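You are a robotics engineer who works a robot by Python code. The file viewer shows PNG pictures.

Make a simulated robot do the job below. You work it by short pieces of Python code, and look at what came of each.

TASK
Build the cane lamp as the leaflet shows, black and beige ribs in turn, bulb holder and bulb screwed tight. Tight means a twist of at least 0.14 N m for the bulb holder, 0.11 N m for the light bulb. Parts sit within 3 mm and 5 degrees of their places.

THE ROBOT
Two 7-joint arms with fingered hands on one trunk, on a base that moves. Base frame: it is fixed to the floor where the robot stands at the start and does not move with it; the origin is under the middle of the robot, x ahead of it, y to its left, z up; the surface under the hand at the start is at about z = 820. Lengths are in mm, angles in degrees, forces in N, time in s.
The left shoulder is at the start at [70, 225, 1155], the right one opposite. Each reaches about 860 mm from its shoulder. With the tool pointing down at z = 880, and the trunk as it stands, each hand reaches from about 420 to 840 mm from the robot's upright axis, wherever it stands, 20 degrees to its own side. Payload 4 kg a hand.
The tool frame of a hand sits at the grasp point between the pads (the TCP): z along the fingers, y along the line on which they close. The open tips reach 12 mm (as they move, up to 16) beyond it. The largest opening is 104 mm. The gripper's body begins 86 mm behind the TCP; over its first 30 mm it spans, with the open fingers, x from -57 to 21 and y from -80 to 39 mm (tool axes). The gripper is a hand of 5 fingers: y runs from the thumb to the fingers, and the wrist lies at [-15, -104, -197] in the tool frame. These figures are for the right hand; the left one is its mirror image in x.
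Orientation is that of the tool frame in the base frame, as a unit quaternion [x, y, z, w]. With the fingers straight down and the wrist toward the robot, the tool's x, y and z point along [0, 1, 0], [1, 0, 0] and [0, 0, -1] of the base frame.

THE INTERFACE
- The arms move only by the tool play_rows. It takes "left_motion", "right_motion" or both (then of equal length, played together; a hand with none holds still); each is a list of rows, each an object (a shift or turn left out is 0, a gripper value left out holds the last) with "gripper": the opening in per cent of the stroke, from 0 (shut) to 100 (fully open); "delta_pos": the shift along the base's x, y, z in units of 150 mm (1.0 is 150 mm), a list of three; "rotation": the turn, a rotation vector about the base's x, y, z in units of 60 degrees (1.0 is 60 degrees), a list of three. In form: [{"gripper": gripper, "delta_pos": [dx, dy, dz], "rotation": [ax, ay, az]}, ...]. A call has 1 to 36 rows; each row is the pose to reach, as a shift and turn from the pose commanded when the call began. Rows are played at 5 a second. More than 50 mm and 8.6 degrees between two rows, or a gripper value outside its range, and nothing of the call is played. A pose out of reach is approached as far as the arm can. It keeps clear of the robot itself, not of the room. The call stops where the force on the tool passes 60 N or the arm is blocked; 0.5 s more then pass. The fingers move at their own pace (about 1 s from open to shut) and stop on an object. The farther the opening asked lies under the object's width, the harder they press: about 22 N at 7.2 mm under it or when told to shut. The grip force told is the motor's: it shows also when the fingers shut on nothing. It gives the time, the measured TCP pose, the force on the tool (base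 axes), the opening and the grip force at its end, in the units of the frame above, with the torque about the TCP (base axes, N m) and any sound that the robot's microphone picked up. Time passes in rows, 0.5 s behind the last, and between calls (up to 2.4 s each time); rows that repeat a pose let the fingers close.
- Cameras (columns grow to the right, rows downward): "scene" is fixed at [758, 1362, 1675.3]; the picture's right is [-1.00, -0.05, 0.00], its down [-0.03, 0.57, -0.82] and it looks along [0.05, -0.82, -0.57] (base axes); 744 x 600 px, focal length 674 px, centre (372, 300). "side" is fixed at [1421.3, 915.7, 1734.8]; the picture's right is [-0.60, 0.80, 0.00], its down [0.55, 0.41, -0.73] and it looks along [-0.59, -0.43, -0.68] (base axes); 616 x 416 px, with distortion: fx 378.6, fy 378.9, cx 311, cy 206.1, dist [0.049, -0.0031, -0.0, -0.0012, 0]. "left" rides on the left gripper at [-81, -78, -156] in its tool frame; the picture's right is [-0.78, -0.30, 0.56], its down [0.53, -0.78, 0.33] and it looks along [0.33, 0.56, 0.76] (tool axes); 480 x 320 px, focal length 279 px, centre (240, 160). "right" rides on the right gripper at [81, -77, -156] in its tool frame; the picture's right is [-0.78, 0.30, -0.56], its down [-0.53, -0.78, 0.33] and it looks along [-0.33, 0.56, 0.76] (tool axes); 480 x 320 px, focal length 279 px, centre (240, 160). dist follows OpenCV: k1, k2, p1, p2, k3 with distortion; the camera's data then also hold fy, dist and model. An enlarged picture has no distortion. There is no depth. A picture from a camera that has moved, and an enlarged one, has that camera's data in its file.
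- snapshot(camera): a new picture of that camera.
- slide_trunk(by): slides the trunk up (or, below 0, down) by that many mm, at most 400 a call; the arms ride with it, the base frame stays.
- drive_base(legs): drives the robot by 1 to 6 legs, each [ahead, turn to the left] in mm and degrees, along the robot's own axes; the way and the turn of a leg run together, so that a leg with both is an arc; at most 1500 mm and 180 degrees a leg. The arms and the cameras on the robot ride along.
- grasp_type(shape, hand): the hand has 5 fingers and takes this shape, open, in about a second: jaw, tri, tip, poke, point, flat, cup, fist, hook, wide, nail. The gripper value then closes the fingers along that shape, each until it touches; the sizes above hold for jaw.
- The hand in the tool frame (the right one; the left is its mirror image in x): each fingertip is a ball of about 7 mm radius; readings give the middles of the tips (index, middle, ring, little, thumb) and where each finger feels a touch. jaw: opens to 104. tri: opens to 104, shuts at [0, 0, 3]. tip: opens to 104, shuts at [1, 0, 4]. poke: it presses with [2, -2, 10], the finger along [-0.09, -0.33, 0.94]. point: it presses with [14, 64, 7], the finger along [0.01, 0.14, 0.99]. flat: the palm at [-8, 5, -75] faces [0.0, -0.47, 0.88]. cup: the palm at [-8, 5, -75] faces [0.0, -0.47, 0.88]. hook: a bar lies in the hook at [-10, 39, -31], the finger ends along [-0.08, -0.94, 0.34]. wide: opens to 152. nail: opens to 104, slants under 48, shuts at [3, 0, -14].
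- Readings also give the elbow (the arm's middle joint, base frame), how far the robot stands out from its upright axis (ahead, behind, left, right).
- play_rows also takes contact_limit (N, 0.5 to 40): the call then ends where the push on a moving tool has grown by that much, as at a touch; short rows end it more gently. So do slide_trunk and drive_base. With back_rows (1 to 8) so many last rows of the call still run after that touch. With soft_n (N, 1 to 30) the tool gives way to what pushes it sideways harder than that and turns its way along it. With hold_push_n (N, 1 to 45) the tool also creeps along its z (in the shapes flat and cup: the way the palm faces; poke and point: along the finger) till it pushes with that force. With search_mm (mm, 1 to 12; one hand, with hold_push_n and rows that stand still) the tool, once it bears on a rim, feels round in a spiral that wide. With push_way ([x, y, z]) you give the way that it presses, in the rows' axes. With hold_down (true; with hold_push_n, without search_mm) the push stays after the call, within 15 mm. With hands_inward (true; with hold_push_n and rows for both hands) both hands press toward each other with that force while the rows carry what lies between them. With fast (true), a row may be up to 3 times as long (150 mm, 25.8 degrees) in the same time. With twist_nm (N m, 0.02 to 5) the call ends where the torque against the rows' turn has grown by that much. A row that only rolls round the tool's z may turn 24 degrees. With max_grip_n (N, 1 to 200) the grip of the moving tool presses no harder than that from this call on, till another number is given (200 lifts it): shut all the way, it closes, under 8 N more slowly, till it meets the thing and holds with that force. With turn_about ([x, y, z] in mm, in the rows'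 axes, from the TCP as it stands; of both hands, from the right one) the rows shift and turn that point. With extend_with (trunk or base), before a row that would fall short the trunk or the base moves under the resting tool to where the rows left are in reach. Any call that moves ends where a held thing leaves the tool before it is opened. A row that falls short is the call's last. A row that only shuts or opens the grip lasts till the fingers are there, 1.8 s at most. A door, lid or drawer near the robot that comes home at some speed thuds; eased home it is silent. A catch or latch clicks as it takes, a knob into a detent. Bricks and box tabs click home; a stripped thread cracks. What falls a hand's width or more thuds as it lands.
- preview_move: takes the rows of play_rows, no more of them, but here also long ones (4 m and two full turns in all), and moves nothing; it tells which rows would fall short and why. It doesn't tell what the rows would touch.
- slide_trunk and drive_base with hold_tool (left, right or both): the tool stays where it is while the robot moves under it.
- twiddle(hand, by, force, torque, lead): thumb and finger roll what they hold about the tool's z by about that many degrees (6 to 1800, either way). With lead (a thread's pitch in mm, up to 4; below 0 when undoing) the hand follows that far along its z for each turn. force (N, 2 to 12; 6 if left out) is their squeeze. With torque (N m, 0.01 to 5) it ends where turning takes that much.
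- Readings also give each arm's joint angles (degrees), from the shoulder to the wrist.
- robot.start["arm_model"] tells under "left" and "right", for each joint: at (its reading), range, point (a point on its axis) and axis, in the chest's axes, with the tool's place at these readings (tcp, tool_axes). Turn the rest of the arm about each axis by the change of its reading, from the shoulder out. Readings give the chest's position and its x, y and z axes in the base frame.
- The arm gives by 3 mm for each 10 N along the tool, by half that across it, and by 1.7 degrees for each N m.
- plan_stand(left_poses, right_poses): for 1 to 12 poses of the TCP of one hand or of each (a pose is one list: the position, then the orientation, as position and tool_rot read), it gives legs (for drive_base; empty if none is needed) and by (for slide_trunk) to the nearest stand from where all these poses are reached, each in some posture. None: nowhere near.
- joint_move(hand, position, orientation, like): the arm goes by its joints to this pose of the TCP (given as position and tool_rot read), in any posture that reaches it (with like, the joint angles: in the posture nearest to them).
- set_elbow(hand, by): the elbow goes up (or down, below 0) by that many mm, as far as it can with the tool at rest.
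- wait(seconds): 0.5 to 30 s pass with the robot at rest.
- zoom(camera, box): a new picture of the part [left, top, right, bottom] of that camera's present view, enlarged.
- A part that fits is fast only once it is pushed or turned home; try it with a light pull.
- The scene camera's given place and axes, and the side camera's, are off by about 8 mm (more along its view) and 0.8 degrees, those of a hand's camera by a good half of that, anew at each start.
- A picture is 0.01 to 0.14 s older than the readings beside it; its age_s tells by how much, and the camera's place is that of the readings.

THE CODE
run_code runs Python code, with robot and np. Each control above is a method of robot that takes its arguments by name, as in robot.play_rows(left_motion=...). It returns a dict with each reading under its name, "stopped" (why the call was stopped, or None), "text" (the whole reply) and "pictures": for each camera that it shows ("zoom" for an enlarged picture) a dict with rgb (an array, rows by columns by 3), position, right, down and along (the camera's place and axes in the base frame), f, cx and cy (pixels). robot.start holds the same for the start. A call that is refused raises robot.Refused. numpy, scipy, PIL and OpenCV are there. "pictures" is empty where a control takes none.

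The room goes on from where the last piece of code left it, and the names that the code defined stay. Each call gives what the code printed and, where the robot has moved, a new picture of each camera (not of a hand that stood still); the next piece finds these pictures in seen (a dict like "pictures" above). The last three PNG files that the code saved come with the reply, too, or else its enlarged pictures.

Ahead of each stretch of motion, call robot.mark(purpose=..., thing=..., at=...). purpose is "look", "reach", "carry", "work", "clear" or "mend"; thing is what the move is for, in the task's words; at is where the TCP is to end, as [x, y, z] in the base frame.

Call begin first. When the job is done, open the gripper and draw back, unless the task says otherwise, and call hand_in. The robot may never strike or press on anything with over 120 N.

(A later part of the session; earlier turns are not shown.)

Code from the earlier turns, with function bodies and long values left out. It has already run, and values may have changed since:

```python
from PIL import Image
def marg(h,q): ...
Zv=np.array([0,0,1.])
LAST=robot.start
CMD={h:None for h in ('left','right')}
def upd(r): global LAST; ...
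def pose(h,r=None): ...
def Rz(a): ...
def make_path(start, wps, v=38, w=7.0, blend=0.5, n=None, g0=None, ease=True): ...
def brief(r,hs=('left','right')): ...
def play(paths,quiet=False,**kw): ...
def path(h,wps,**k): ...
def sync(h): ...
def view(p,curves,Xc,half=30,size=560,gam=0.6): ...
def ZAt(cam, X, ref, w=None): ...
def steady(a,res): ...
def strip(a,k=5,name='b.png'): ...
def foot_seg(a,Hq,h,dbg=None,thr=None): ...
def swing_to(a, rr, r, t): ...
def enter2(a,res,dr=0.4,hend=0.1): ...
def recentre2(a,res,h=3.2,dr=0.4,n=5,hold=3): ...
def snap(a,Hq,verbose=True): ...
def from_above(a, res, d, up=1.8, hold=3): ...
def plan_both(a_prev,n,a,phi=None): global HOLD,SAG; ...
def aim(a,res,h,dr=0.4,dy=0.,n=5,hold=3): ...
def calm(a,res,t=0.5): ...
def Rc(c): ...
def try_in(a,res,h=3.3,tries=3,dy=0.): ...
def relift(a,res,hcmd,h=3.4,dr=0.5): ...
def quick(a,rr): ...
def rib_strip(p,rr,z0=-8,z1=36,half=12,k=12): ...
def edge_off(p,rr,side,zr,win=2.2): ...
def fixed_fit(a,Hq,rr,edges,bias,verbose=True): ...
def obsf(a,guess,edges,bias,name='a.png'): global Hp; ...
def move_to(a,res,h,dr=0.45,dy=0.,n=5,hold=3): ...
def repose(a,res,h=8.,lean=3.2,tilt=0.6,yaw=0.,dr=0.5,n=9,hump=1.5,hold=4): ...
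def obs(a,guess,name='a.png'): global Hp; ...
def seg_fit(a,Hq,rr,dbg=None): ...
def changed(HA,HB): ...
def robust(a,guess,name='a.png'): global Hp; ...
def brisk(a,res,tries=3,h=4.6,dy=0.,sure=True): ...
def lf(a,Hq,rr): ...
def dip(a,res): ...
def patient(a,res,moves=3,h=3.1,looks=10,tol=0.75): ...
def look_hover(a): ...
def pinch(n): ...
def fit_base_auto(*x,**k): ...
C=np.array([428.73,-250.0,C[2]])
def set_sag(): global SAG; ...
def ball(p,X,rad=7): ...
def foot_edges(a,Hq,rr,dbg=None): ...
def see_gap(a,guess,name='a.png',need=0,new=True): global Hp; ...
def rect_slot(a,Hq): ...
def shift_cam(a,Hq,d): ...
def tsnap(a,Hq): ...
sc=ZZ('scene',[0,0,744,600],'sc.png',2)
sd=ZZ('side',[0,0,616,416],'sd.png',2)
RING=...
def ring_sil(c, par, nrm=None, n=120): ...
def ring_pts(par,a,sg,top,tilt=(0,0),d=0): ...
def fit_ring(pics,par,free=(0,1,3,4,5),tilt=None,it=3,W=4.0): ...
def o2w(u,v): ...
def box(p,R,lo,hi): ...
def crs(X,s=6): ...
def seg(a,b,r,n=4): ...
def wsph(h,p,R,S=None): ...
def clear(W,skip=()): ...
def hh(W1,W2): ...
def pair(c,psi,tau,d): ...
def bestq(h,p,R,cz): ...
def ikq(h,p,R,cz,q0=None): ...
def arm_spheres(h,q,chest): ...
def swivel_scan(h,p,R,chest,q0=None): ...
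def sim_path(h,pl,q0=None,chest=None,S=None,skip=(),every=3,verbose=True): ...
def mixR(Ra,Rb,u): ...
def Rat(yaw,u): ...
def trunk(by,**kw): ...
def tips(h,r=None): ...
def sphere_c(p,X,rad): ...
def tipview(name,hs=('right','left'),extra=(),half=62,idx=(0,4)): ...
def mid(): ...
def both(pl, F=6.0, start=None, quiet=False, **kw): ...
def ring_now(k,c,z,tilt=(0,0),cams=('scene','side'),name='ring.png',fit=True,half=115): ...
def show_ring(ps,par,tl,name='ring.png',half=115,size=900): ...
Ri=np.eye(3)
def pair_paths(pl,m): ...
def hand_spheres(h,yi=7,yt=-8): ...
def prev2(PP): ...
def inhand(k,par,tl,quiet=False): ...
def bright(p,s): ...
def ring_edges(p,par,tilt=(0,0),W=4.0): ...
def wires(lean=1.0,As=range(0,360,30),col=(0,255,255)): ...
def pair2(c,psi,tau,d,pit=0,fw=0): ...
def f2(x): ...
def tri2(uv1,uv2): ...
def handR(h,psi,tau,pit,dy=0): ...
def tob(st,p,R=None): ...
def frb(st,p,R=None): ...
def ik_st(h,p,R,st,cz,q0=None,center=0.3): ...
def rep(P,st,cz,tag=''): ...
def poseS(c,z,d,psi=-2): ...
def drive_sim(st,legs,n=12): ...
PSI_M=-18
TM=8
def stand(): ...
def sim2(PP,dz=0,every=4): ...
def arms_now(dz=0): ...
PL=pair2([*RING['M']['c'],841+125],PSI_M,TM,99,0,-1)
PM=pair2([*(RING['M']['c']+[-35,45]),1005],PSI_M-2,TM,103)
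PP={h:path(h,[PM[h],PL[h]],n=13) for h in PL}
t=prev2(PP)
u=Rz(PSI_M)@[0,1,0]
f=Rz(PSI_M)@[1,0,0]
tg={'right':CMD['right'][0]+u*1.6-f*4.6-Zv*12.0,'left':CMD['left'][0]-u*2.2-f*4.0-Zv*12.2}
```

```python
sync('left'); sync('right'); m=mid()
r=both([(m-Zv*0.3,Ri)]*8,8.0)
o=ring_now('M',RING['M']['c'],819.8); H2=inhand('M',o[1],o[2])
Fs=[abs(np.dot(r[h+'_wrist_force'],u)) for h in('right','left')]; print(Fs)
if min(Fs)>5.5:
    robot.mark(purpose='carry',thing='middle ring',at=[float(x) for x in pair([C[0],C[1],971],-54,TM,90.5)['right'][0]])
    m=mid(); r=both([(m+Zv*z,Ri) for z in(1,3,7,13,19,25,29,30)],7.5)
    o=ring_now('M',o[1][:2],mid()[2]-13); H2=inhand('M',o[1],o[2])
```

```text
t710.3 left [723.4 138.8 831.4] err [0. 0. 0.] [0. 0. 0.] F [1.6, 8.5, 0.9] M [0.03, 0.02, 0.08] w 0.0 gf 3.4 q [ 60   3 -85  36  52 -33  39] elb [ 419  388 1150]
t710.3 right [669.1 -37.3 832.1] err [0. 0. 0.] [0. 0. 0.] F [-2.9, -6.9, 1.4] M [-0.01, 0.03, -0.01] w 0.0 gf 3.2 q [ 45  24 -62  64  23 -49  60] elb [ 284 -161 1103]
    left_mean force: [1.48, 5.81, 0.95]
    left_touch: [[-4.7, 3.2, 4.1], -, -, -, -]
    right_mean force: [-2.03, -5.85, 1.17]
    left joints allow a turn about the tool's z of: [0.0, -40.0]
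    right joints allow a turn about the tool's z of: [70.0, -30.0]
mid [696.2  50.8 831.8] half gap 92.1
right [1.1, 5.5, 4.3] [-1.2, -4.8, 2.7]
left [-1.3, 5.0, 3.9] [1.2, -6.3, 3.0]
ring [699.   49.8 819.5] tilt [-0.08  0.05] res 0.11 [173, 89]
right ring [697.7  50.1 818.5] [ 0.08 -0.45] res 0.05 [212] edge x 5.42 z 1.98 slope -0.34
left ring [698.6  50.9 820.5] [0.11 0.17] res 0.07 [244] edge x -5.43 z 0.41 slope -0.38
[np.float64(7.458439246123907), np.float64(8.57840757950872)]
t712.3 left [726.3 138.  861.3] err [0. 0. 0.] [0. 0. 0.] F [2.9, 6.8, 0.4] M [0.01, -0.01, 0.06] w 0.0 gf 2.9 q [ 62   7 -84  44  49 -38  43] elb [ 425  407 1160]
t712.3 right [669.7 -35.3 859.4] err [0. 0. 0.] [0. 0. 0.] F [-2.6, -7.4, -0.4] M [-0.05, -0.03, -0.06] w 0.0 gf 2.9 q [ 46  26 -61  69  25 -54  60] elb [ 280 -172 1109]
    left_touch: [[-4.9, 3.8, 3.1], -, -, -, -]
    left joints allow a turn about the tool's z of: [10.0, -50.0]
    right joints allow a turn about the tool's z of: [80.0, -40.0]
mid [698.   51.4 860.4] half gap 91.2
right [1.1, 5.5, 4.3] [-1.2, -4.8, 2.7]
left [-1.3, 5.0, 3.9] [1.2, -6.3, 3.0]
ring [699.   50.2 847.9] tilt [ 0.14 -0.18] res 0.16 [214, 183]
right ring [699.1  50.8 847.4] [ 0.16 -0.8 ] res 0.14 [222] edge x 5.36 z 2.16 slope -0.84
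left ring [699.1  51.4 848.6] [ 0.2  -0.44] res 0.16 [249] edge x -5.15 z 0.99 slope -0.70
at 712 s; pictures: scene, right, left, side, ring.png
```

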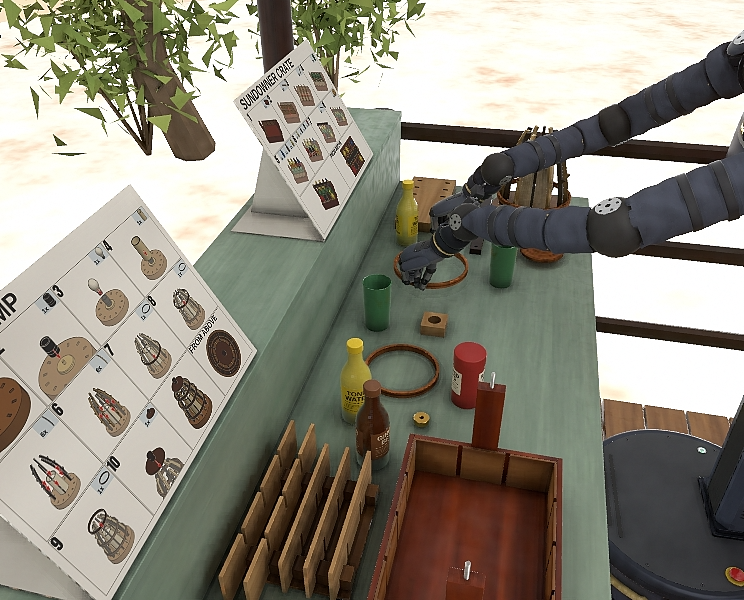

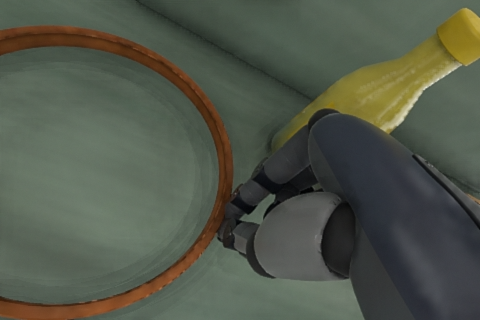

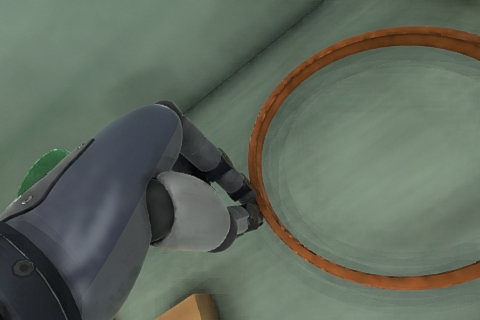

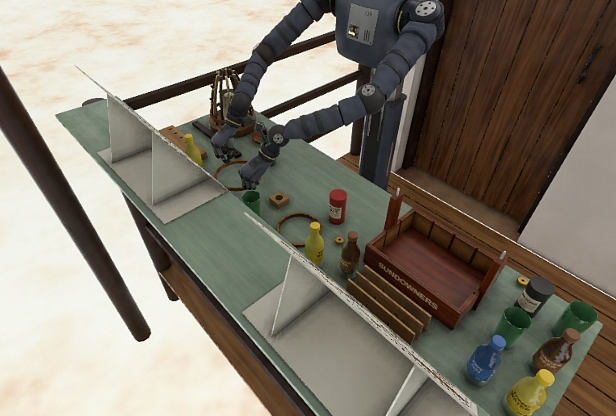

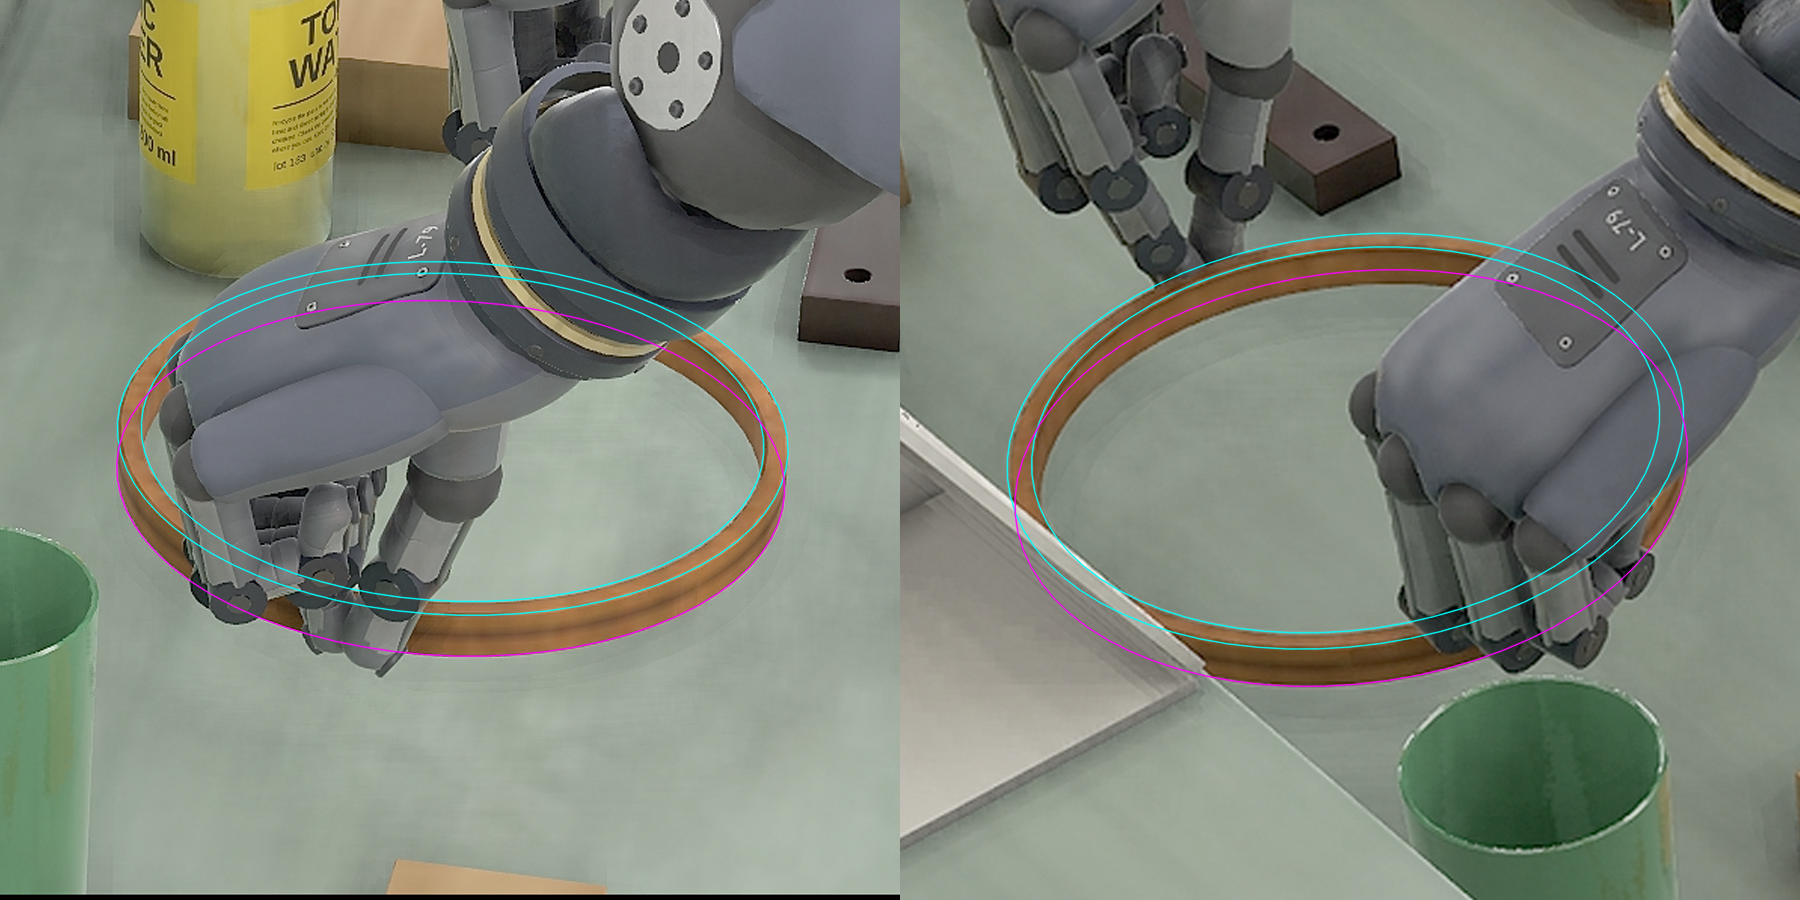

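```python
print(LAST['trunk travel left (down, up)'])
r=trunk(125); sync('left'); sync('right')
o=ring_now('M',o[1][:2],o[1][2]+125,tilt=o[2]); H2=inhand('M',o[1],o[2])
b=np.array(r['robot x, y, heading']); print(b,stand())
def radial_plan(c,b):
    v1=c[:2]-b[:2]; v2=C[:2]-b[:2]
    return v1*(np.linalg.norm(v2)/np.linalg.norm(v1)-1),np.degrees(np.arctan2(v2[1],v2[0])-np.arctan2(v1[1],v1[0]))
dxy,turn=radial_plan(o[1],b); print(dxy,turn)
m=mid(); d=np.r_[dxy,1080-o[1][2]]
pl=make_path((m,Ri),[(m+d,Ri)],v=9); PP=pair_paths(pl,m); print(len(pl),prev2(PP)); sim2(PP)
```

```text
[-808.0, 132.0]
t714.4 left [724.8 137.7 985.2] err [-1.5 -0.3 -1.1] [0. 0. 0.] F [2.1, 6.7, -0.5] M [0.02, -0.01, 0.03] w 0.0 gf 2.7 q [ 62   7 -84  44  49 -38  43] elb [ 427  409 1285]
t714.4 right [670.3 -34.9 983.9] err [ 0.6  0.4 -0.5] [0. 0. 0.] F [-2.0, -6.3, 0.0] M [-0.05, -0.03, -0.02] w 0.0 gf 2.6 q [ 46  26 -61  69  25 -54  60] elb [ 281 -173 1231]
    left_touch: [[-4.3, 3.5, 3.9], -, -, -, -]
chest 1313.0 -> [34.8, 215.4, 1438.2]
ring [699.2  50.  972.4] tilt [ 0.11 -0.4 ] res 0.18 [228, 209]
right ring [699.4  51.7 971.8] [ 0.12 -0.36] res 0.15 [222] edge x 5.67 z 1.36 slope -0.48
left ring [699.2  51.4 972.4] [-0.   -0.75] res 0.15 [251] edge x -5.08 z 1.39 slope -1.19
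[ 34.2 217.   -7.7] (np.float64(34.8), np.float64(215.4), np.float64(-7.724135403709796))
[-72.07  18.1 ] -35.71391197158932
17 every row is in reach
right arm 126.4 lamp  hand  63.1 yb1_4 margin 41 err 0 [ 48  37 -60 100  28 -74  68] | after trunk: arm 176.3 lamp  hand 174.9 cup1 
left arm 251.3 cup2  hand  93.3 cup2  margin 30 err 0 [ 59  22 -72  84  37 -63  55] | after trunk: arm 270.5 post  hand 200.9 cup1 
hh 11.5
at 714 s; pictures: scene, right, left, side, ring.png
```

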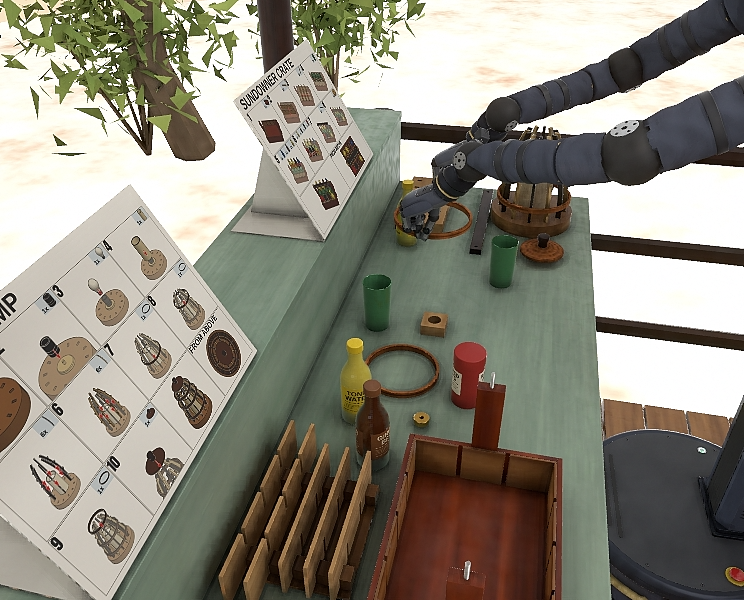

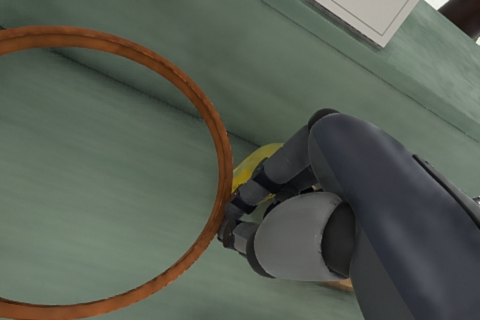

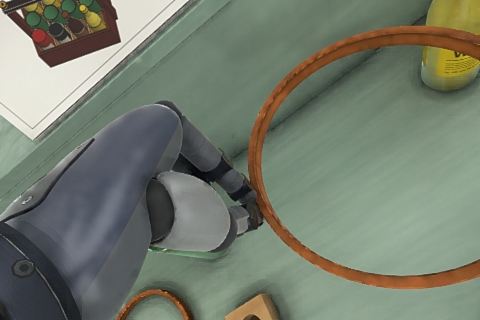

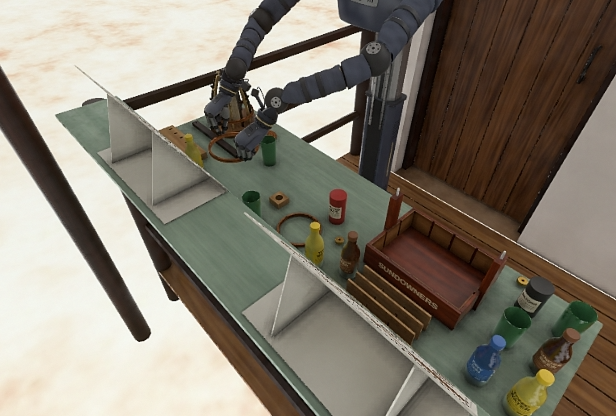

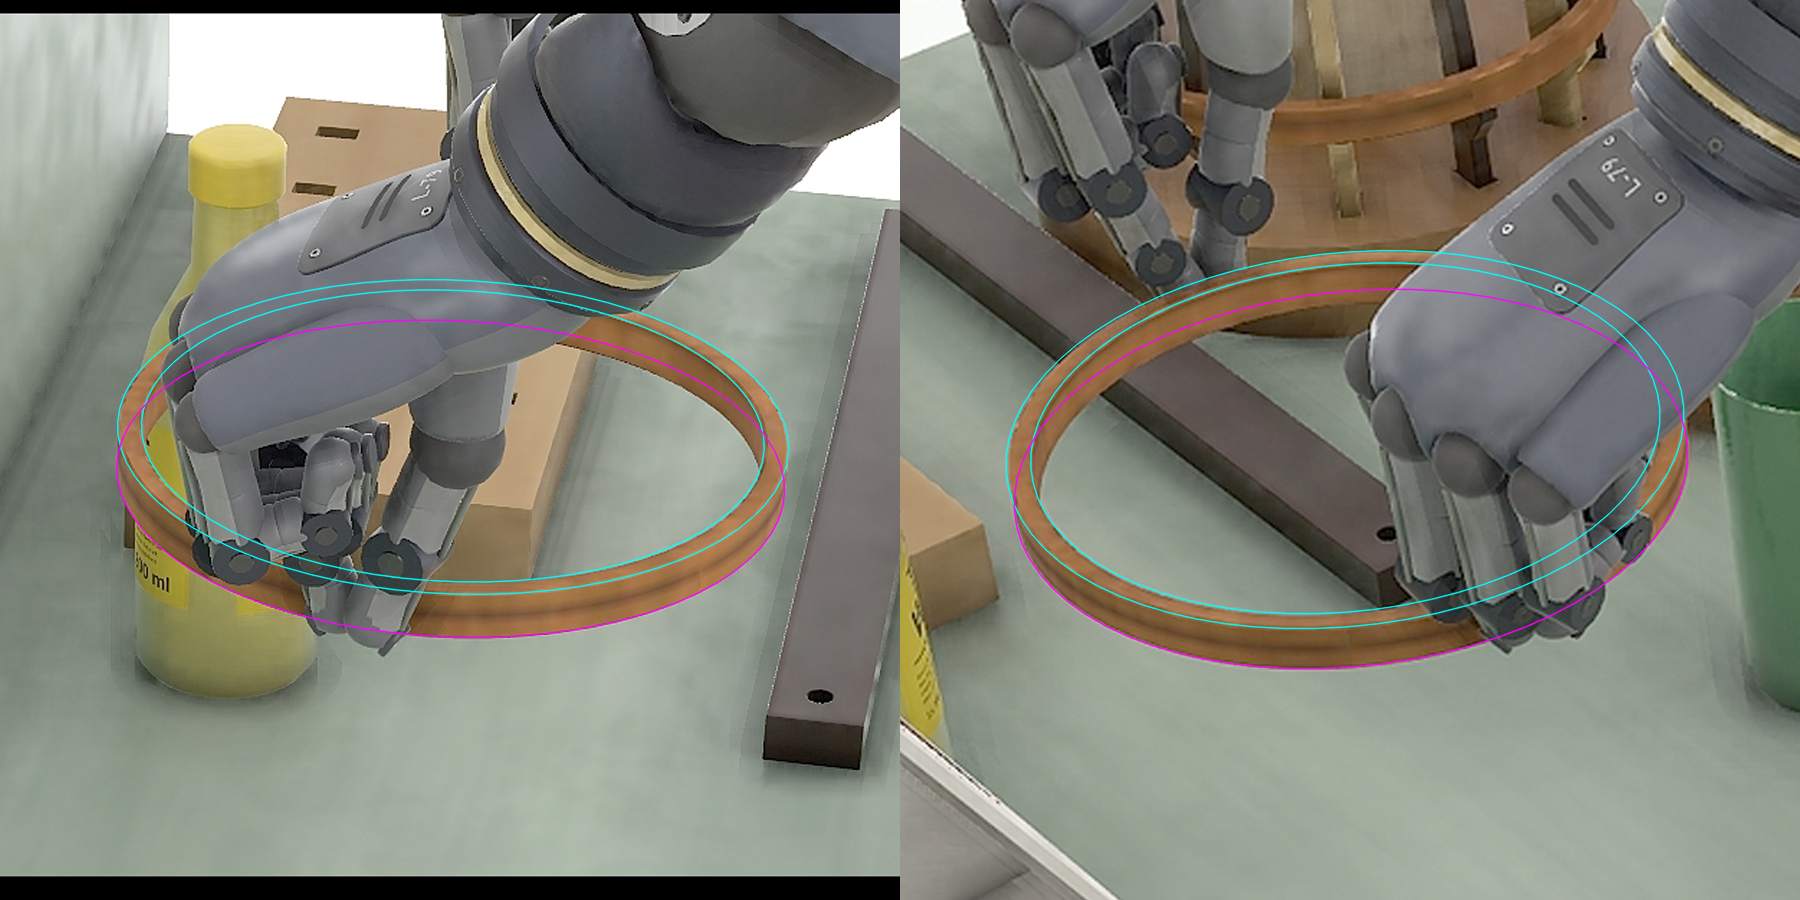

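```python
d=np.r_[dxy*1.012,1080-o[1][2]]
pl=make_path((m,Ri),[(m+d,Ri)],v=8); print(len(pl))
r=both(pl,7.5)
c_=o[1][:3]+d
o=ring_now('M',c_[:2],c_[2],tilt=o[2]); H2=inhand('M',o[1],o[2])
b=np.array(r['robot x, y, heading']); dxy,turn=radial_plan(o[1],b); print(dxy,turn)
```

```text
19
t718.6 left [ 652.7  156.1 1093. ] err [0. 0. 0.] [0. 0. 0.] F [2.3, 7.4, -0.1] M [0.05, 0.02, 0.02] w 0.0 gf 2.9 q [ 65  24 -81  84  41 -59  60] elb [ 430  504 1312]
t718.6 right [ 597.   -17.1 1094. ] err [0. 0. 0.] [0. 0. 0.] F [-2.9, -8.1, 0.2] M [-0.04, 0.02, -0.07] w 0.0 gf 3.2 q [ 45  36 -57 101  26 -75  66] elb [ 252 -224 1252]
    left_touch: [[-4.1, 3.5, 4.4], -, -, -, -]
    left joints allow a turn about the tool's z of: [100.0, -110.0]
    right joints allow a turn about the tool's z of: [130.0, -200.0]
mid [ 624.8   69.5 1093.5] half gap 91.0
right [1.1, 5.5, 4.3] [-1.2, -4.8, 2.7]
left [-1.3, 5.0, 3.9] [1.2, -6.3, 3.0]
ring [ 627.    68.2 1080.5] tilt [-0.43 -0.54] res 0.15 [240, 147]
right ring [ 627.2   68.3 1080.4] [ 0.1  -1.04] res 0.17 [227] edge x 4.85 z 3.13 slope -1.11
left ring [ 626.2   69.3 1080.7] [-0.45 -0.62] res 0.16 [247] edge x -5.08 z 1.18 slope -1.11
[ 0.16 -0.04] -35.7196075541363
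at 719 s; pictures: scene, right, left, side, ring.png
```

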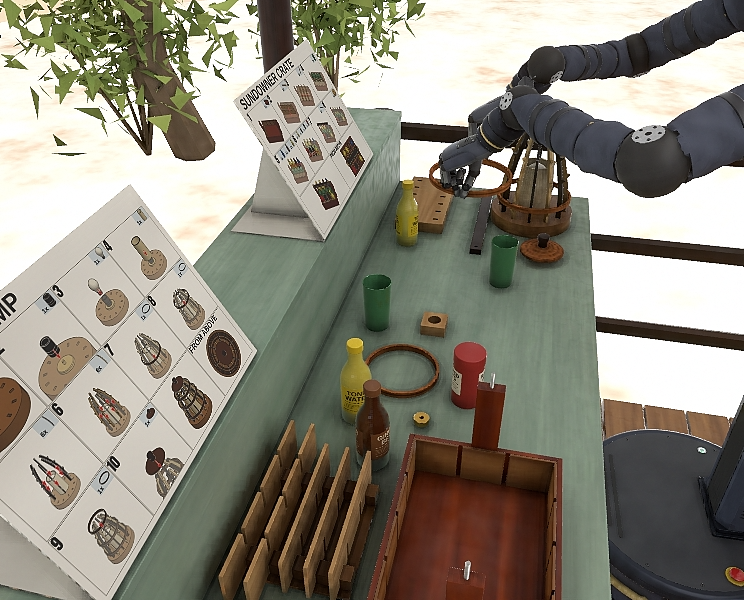

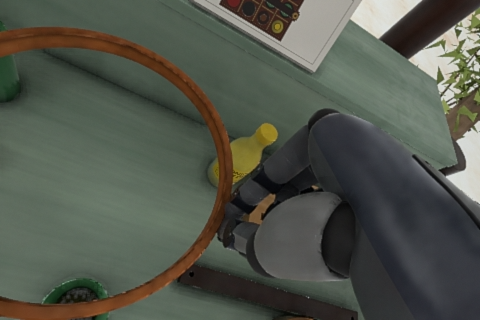

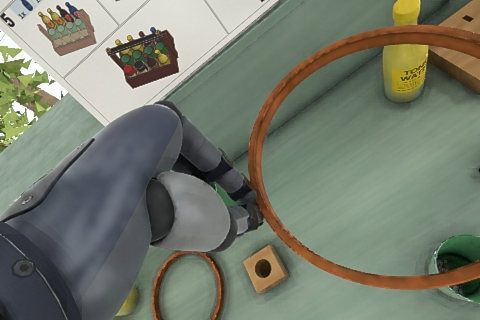

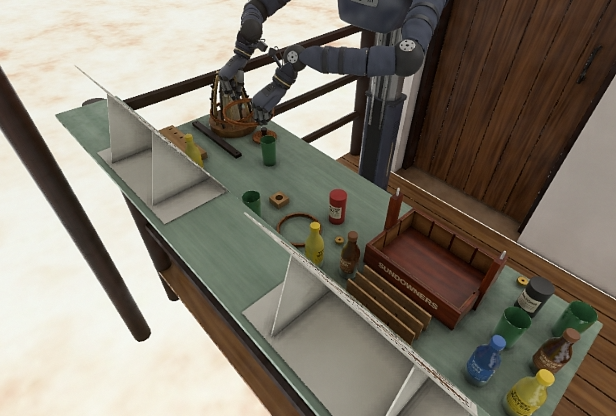

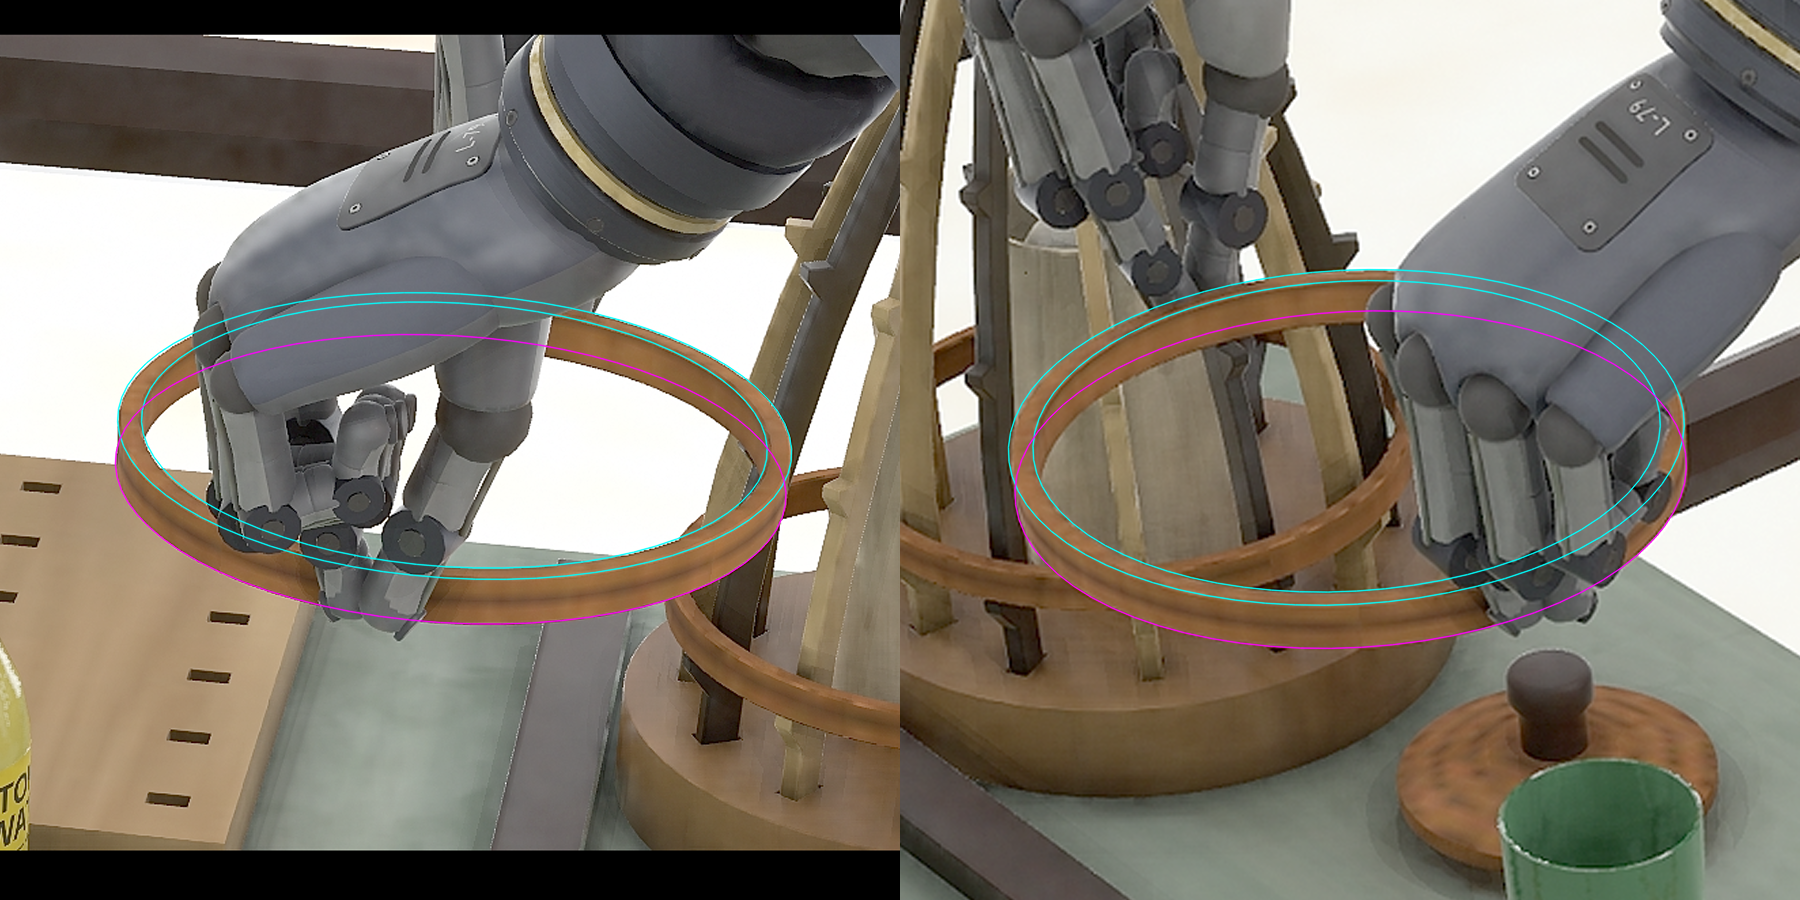

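```python
off0=o[1][:3]-mid()
r=upd(robot.drive_base(legs=[[0,float(turn)]],contact_limit=8)); sync('left'); sync('right'); brief(r)
print(r['robot x, y, heading'],mid())
c_=mid()+Rz(turn)@off0
o=ring_now('M',c_[:2],c_[2],tilt=(-0.6,-0.2)); print(o[1][:2]-C[:2])
X=np.array([C[0],C[1],1010.]); LP=(ZAt('scene',X,sc),ZAt('side',X,sd))
Image.fromarray(np.hstack([view(LP[0],wires(0.5,As=(0,30,150,180)),X,half=95,size=900),view(LP[1],wires(0.5,As=(-30,0,120,150)),X,half=95,size=900)])).save('lamp.png')
```

```text
t724.1 left [ 501.1 -192.1 1094.7] err [0. 0. 0.] [0. 0. 0.] F [5.4, 4.9, 0.1] M [0.01, -0.01, 0.04] w 0.0 gf 3.4 q [ 65  24 -81  84  41 -59  60] elb [ 523  218 1311]
t724.1 right [ 355.2 -302.5 1093.2] err [0. 0. 0.] [0. 0. 0.] F [-6.4, -3.8, 0.0] M [-0.02, -0.02, -0.05] w 0.0 gf 2.8 q [ 45  36 -57 101  26 -75  66] elb [ -48 -271 1251]
    left_touch: [[-3.6, 2.9, 3.8], -, -, -, -]
[32.4, 220.2, -43.5] [ 428.15 -247.3  1093.95]
ring [ 428.8 -250.8 1081.3] tilt [-0.39 -0.41] res 0.17 [197, 238]
[ 0.03 -0.8 ]
at 724 s; pictures: scene, right, left, side, ring.png, lamp.png
```

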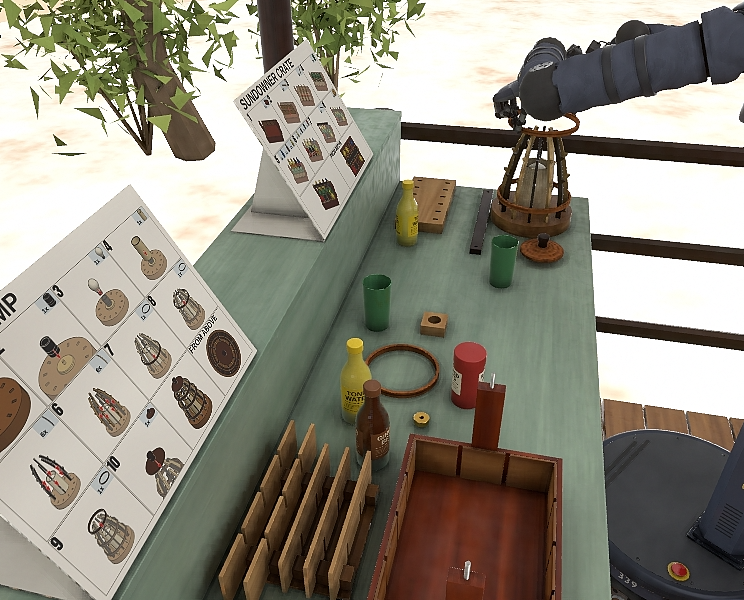

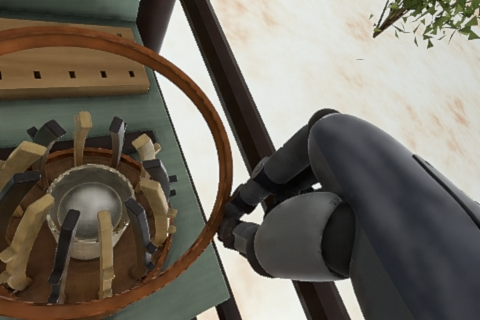

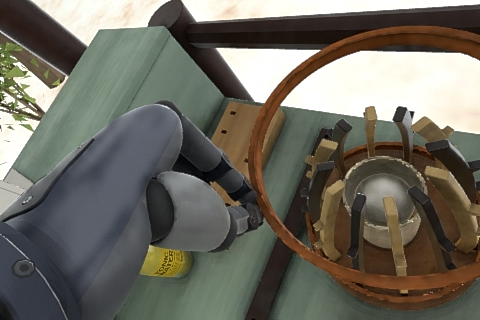

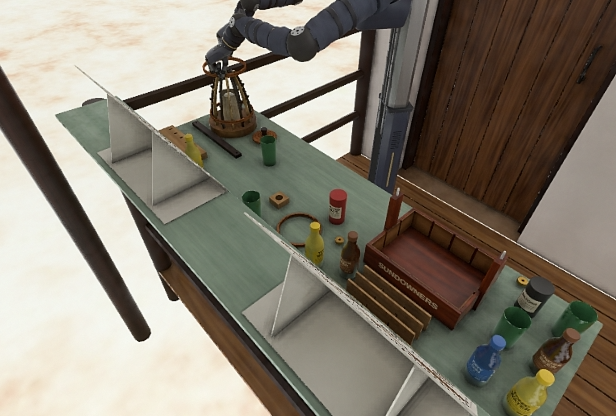

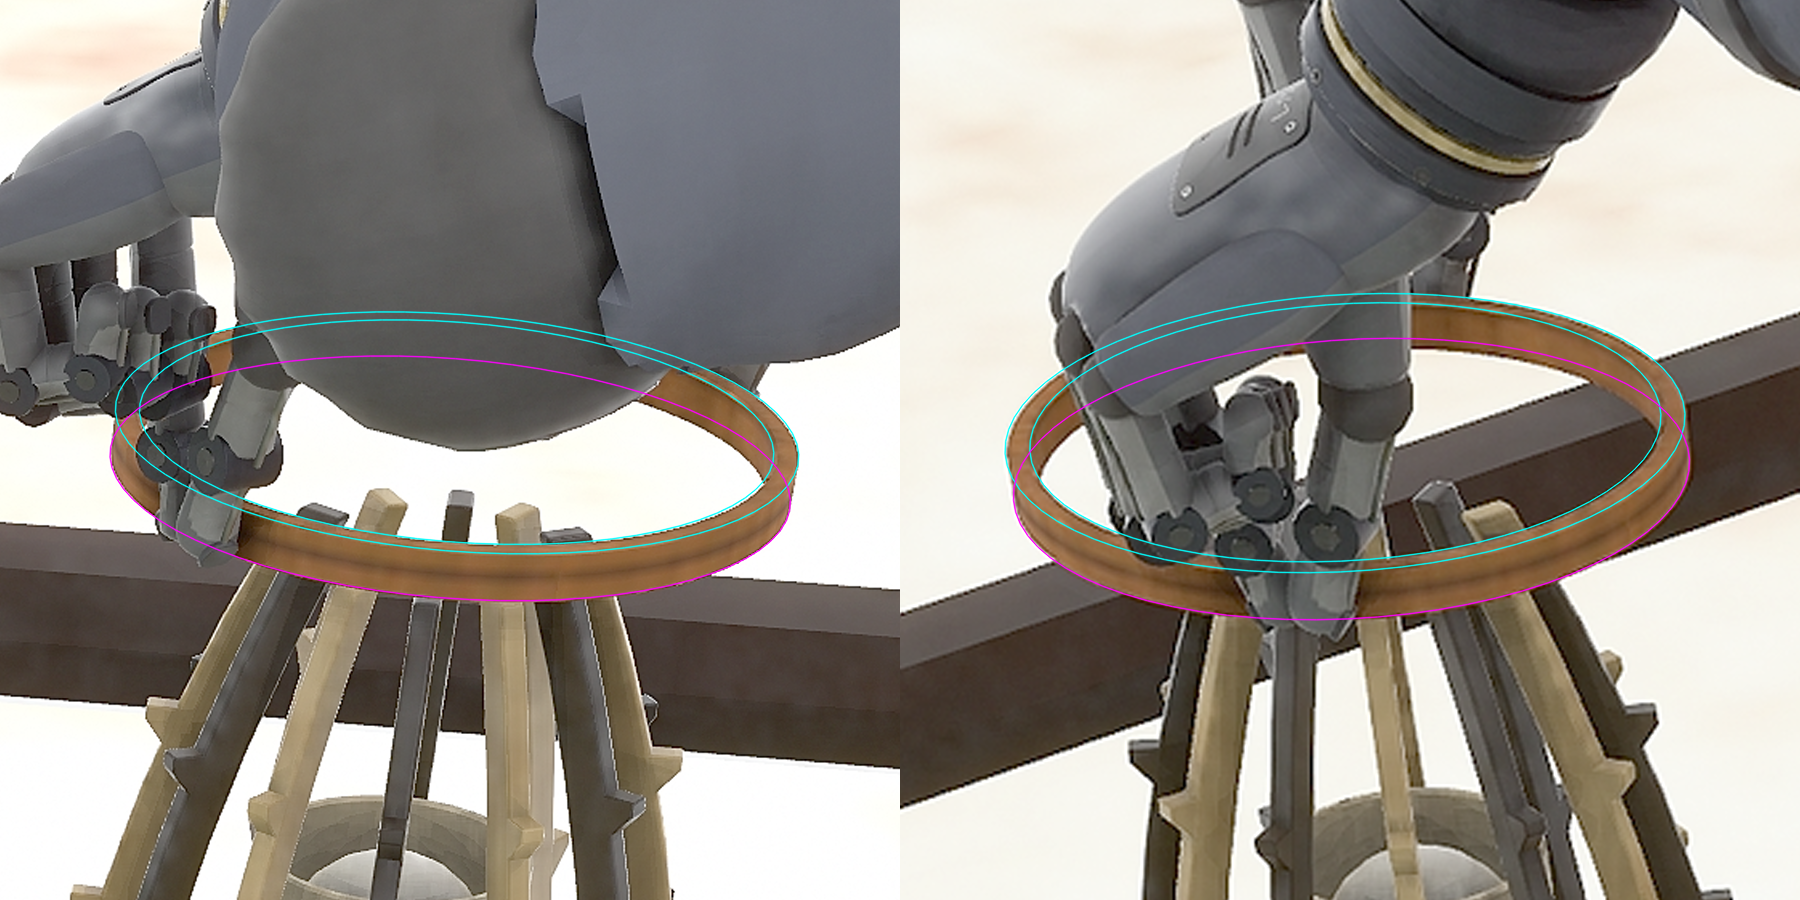

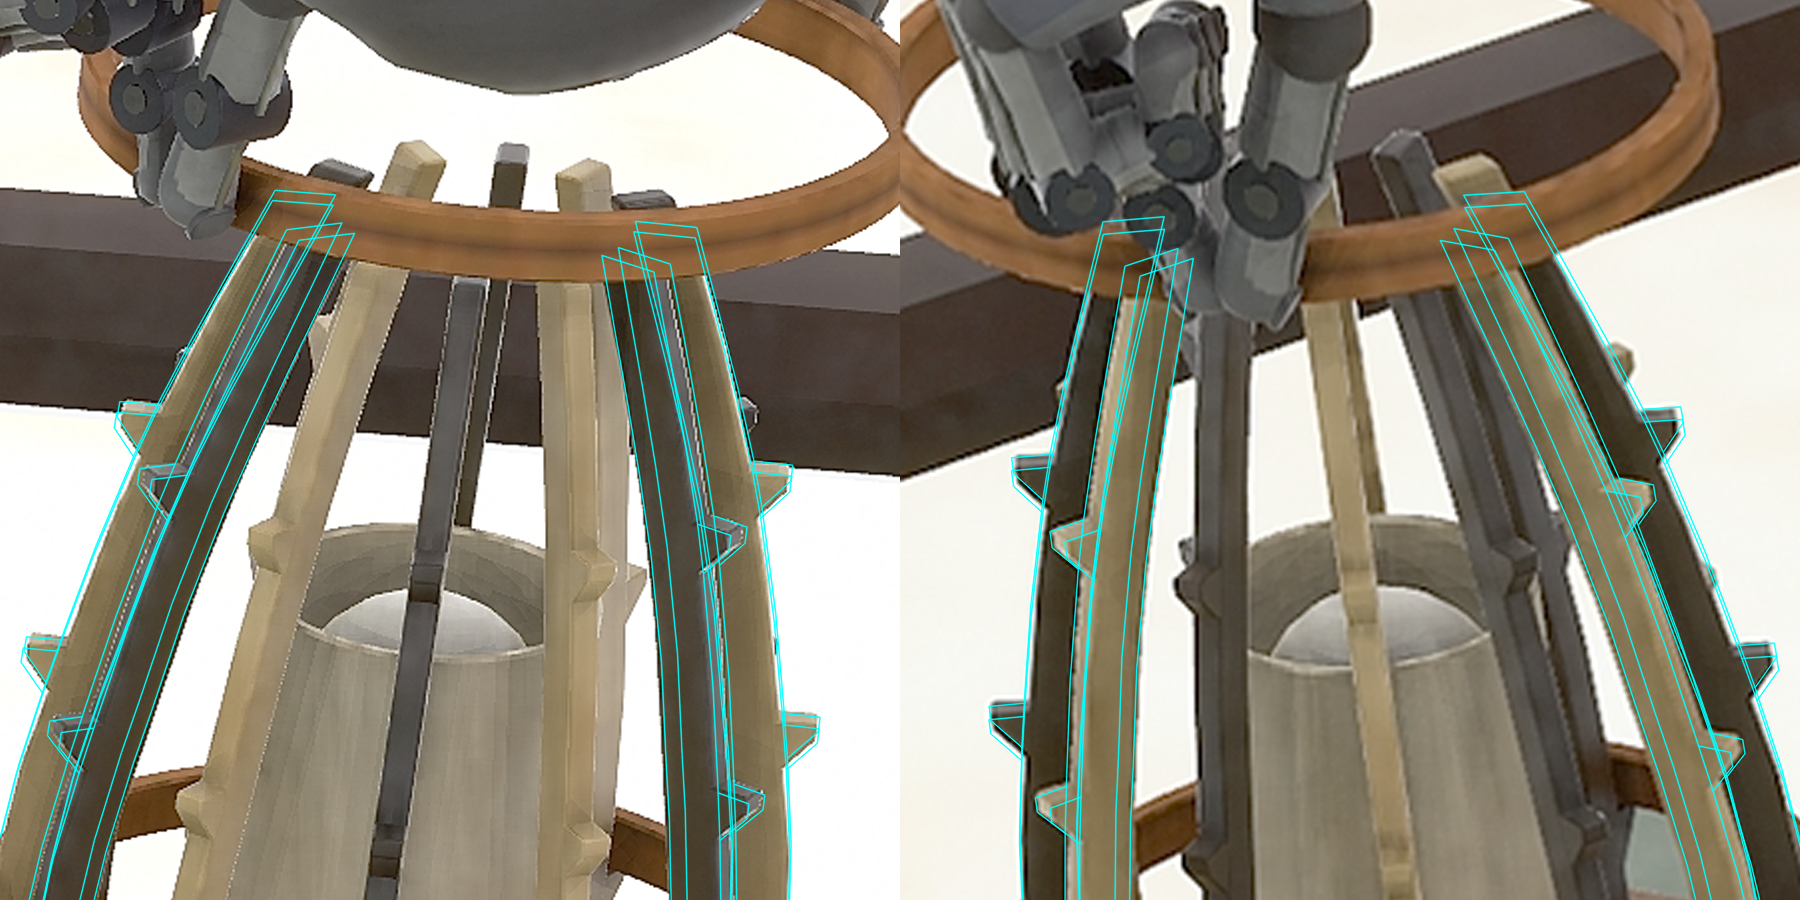

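```python
m=mid(); d=np.r_[C[:2]-o[1][:2],967-o[1][2]]
pl=make_path((m,Ri),[(m+d,Ri)],v=9)
PP=pair_paths(pl,m); t=prev2(PP); print(len(pl),t); sim2(PP,-8)
if t.startswith('every'):
    r=both(pl,7.5)
    o=ring_now('M',C[:2],967,tilt=o[2]); print(o[1][:2]-C[:2])
```

```text
15 every row is in reach
right arm 125.0 lamp  hand   5.5 lamp  margin 40 err 0 [ 38  32 -61  88  18 -60  69] | after trunk: arm 119.8 lamp  hand  10.1 lamp 
left arm 129.1 lamp  hand   9.0 lamp  margin 41 err 0 [ 50  18 -73  71  30 -50  54] | after trunk: arm 123.9 lamp  hand  13.0 lamp 
hh 14.2
t727.6 left [ 501.8 -192.9  979.7] err [0. 0. 0.] [0. 0. 0.] F [5.5, 4.3, 0.2] M [0.03, 0.0, 0.03] w 0.0 gf 2.9 q [ 55  19 -82  71  33 -47  60] elb [ 491  211 1259]
t727.6 right [ 353.8 -300.6  978.7] err [0. 0. 0.] [0. 0. 0.] F [-4.7, -3.8, -0.4] M [-0.01, 0.02, -0.09] w 0.0 gf 3.2 q [ 37  32 -59  88  17 -61  68] elb [ -47 -237 1213]
    left_touch: [[-3.9, 2.9, 3.7], -, -, -, -]
    left joints allow a turn about the tool's z of: [30.0, -80.0]
    right joints allow a turn about the tool's z of: [120.0, -50.0]
mid [ 427.8 -246.8  979.2] half gap 91.5
right [1.1, 5.5, 4.3] [-1.2, -4.8, 2.7]
left [-1.3, 5.0, 3.9] [1.2, -6.3, 3.0]
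ring [ 429.1 -249.7  966.6] tilt [-0.47 -0.56] res 0.21 [156, 161]
[0.33 0.28]
at 728 s; pictures: scene, right, left, side, ring.png
```

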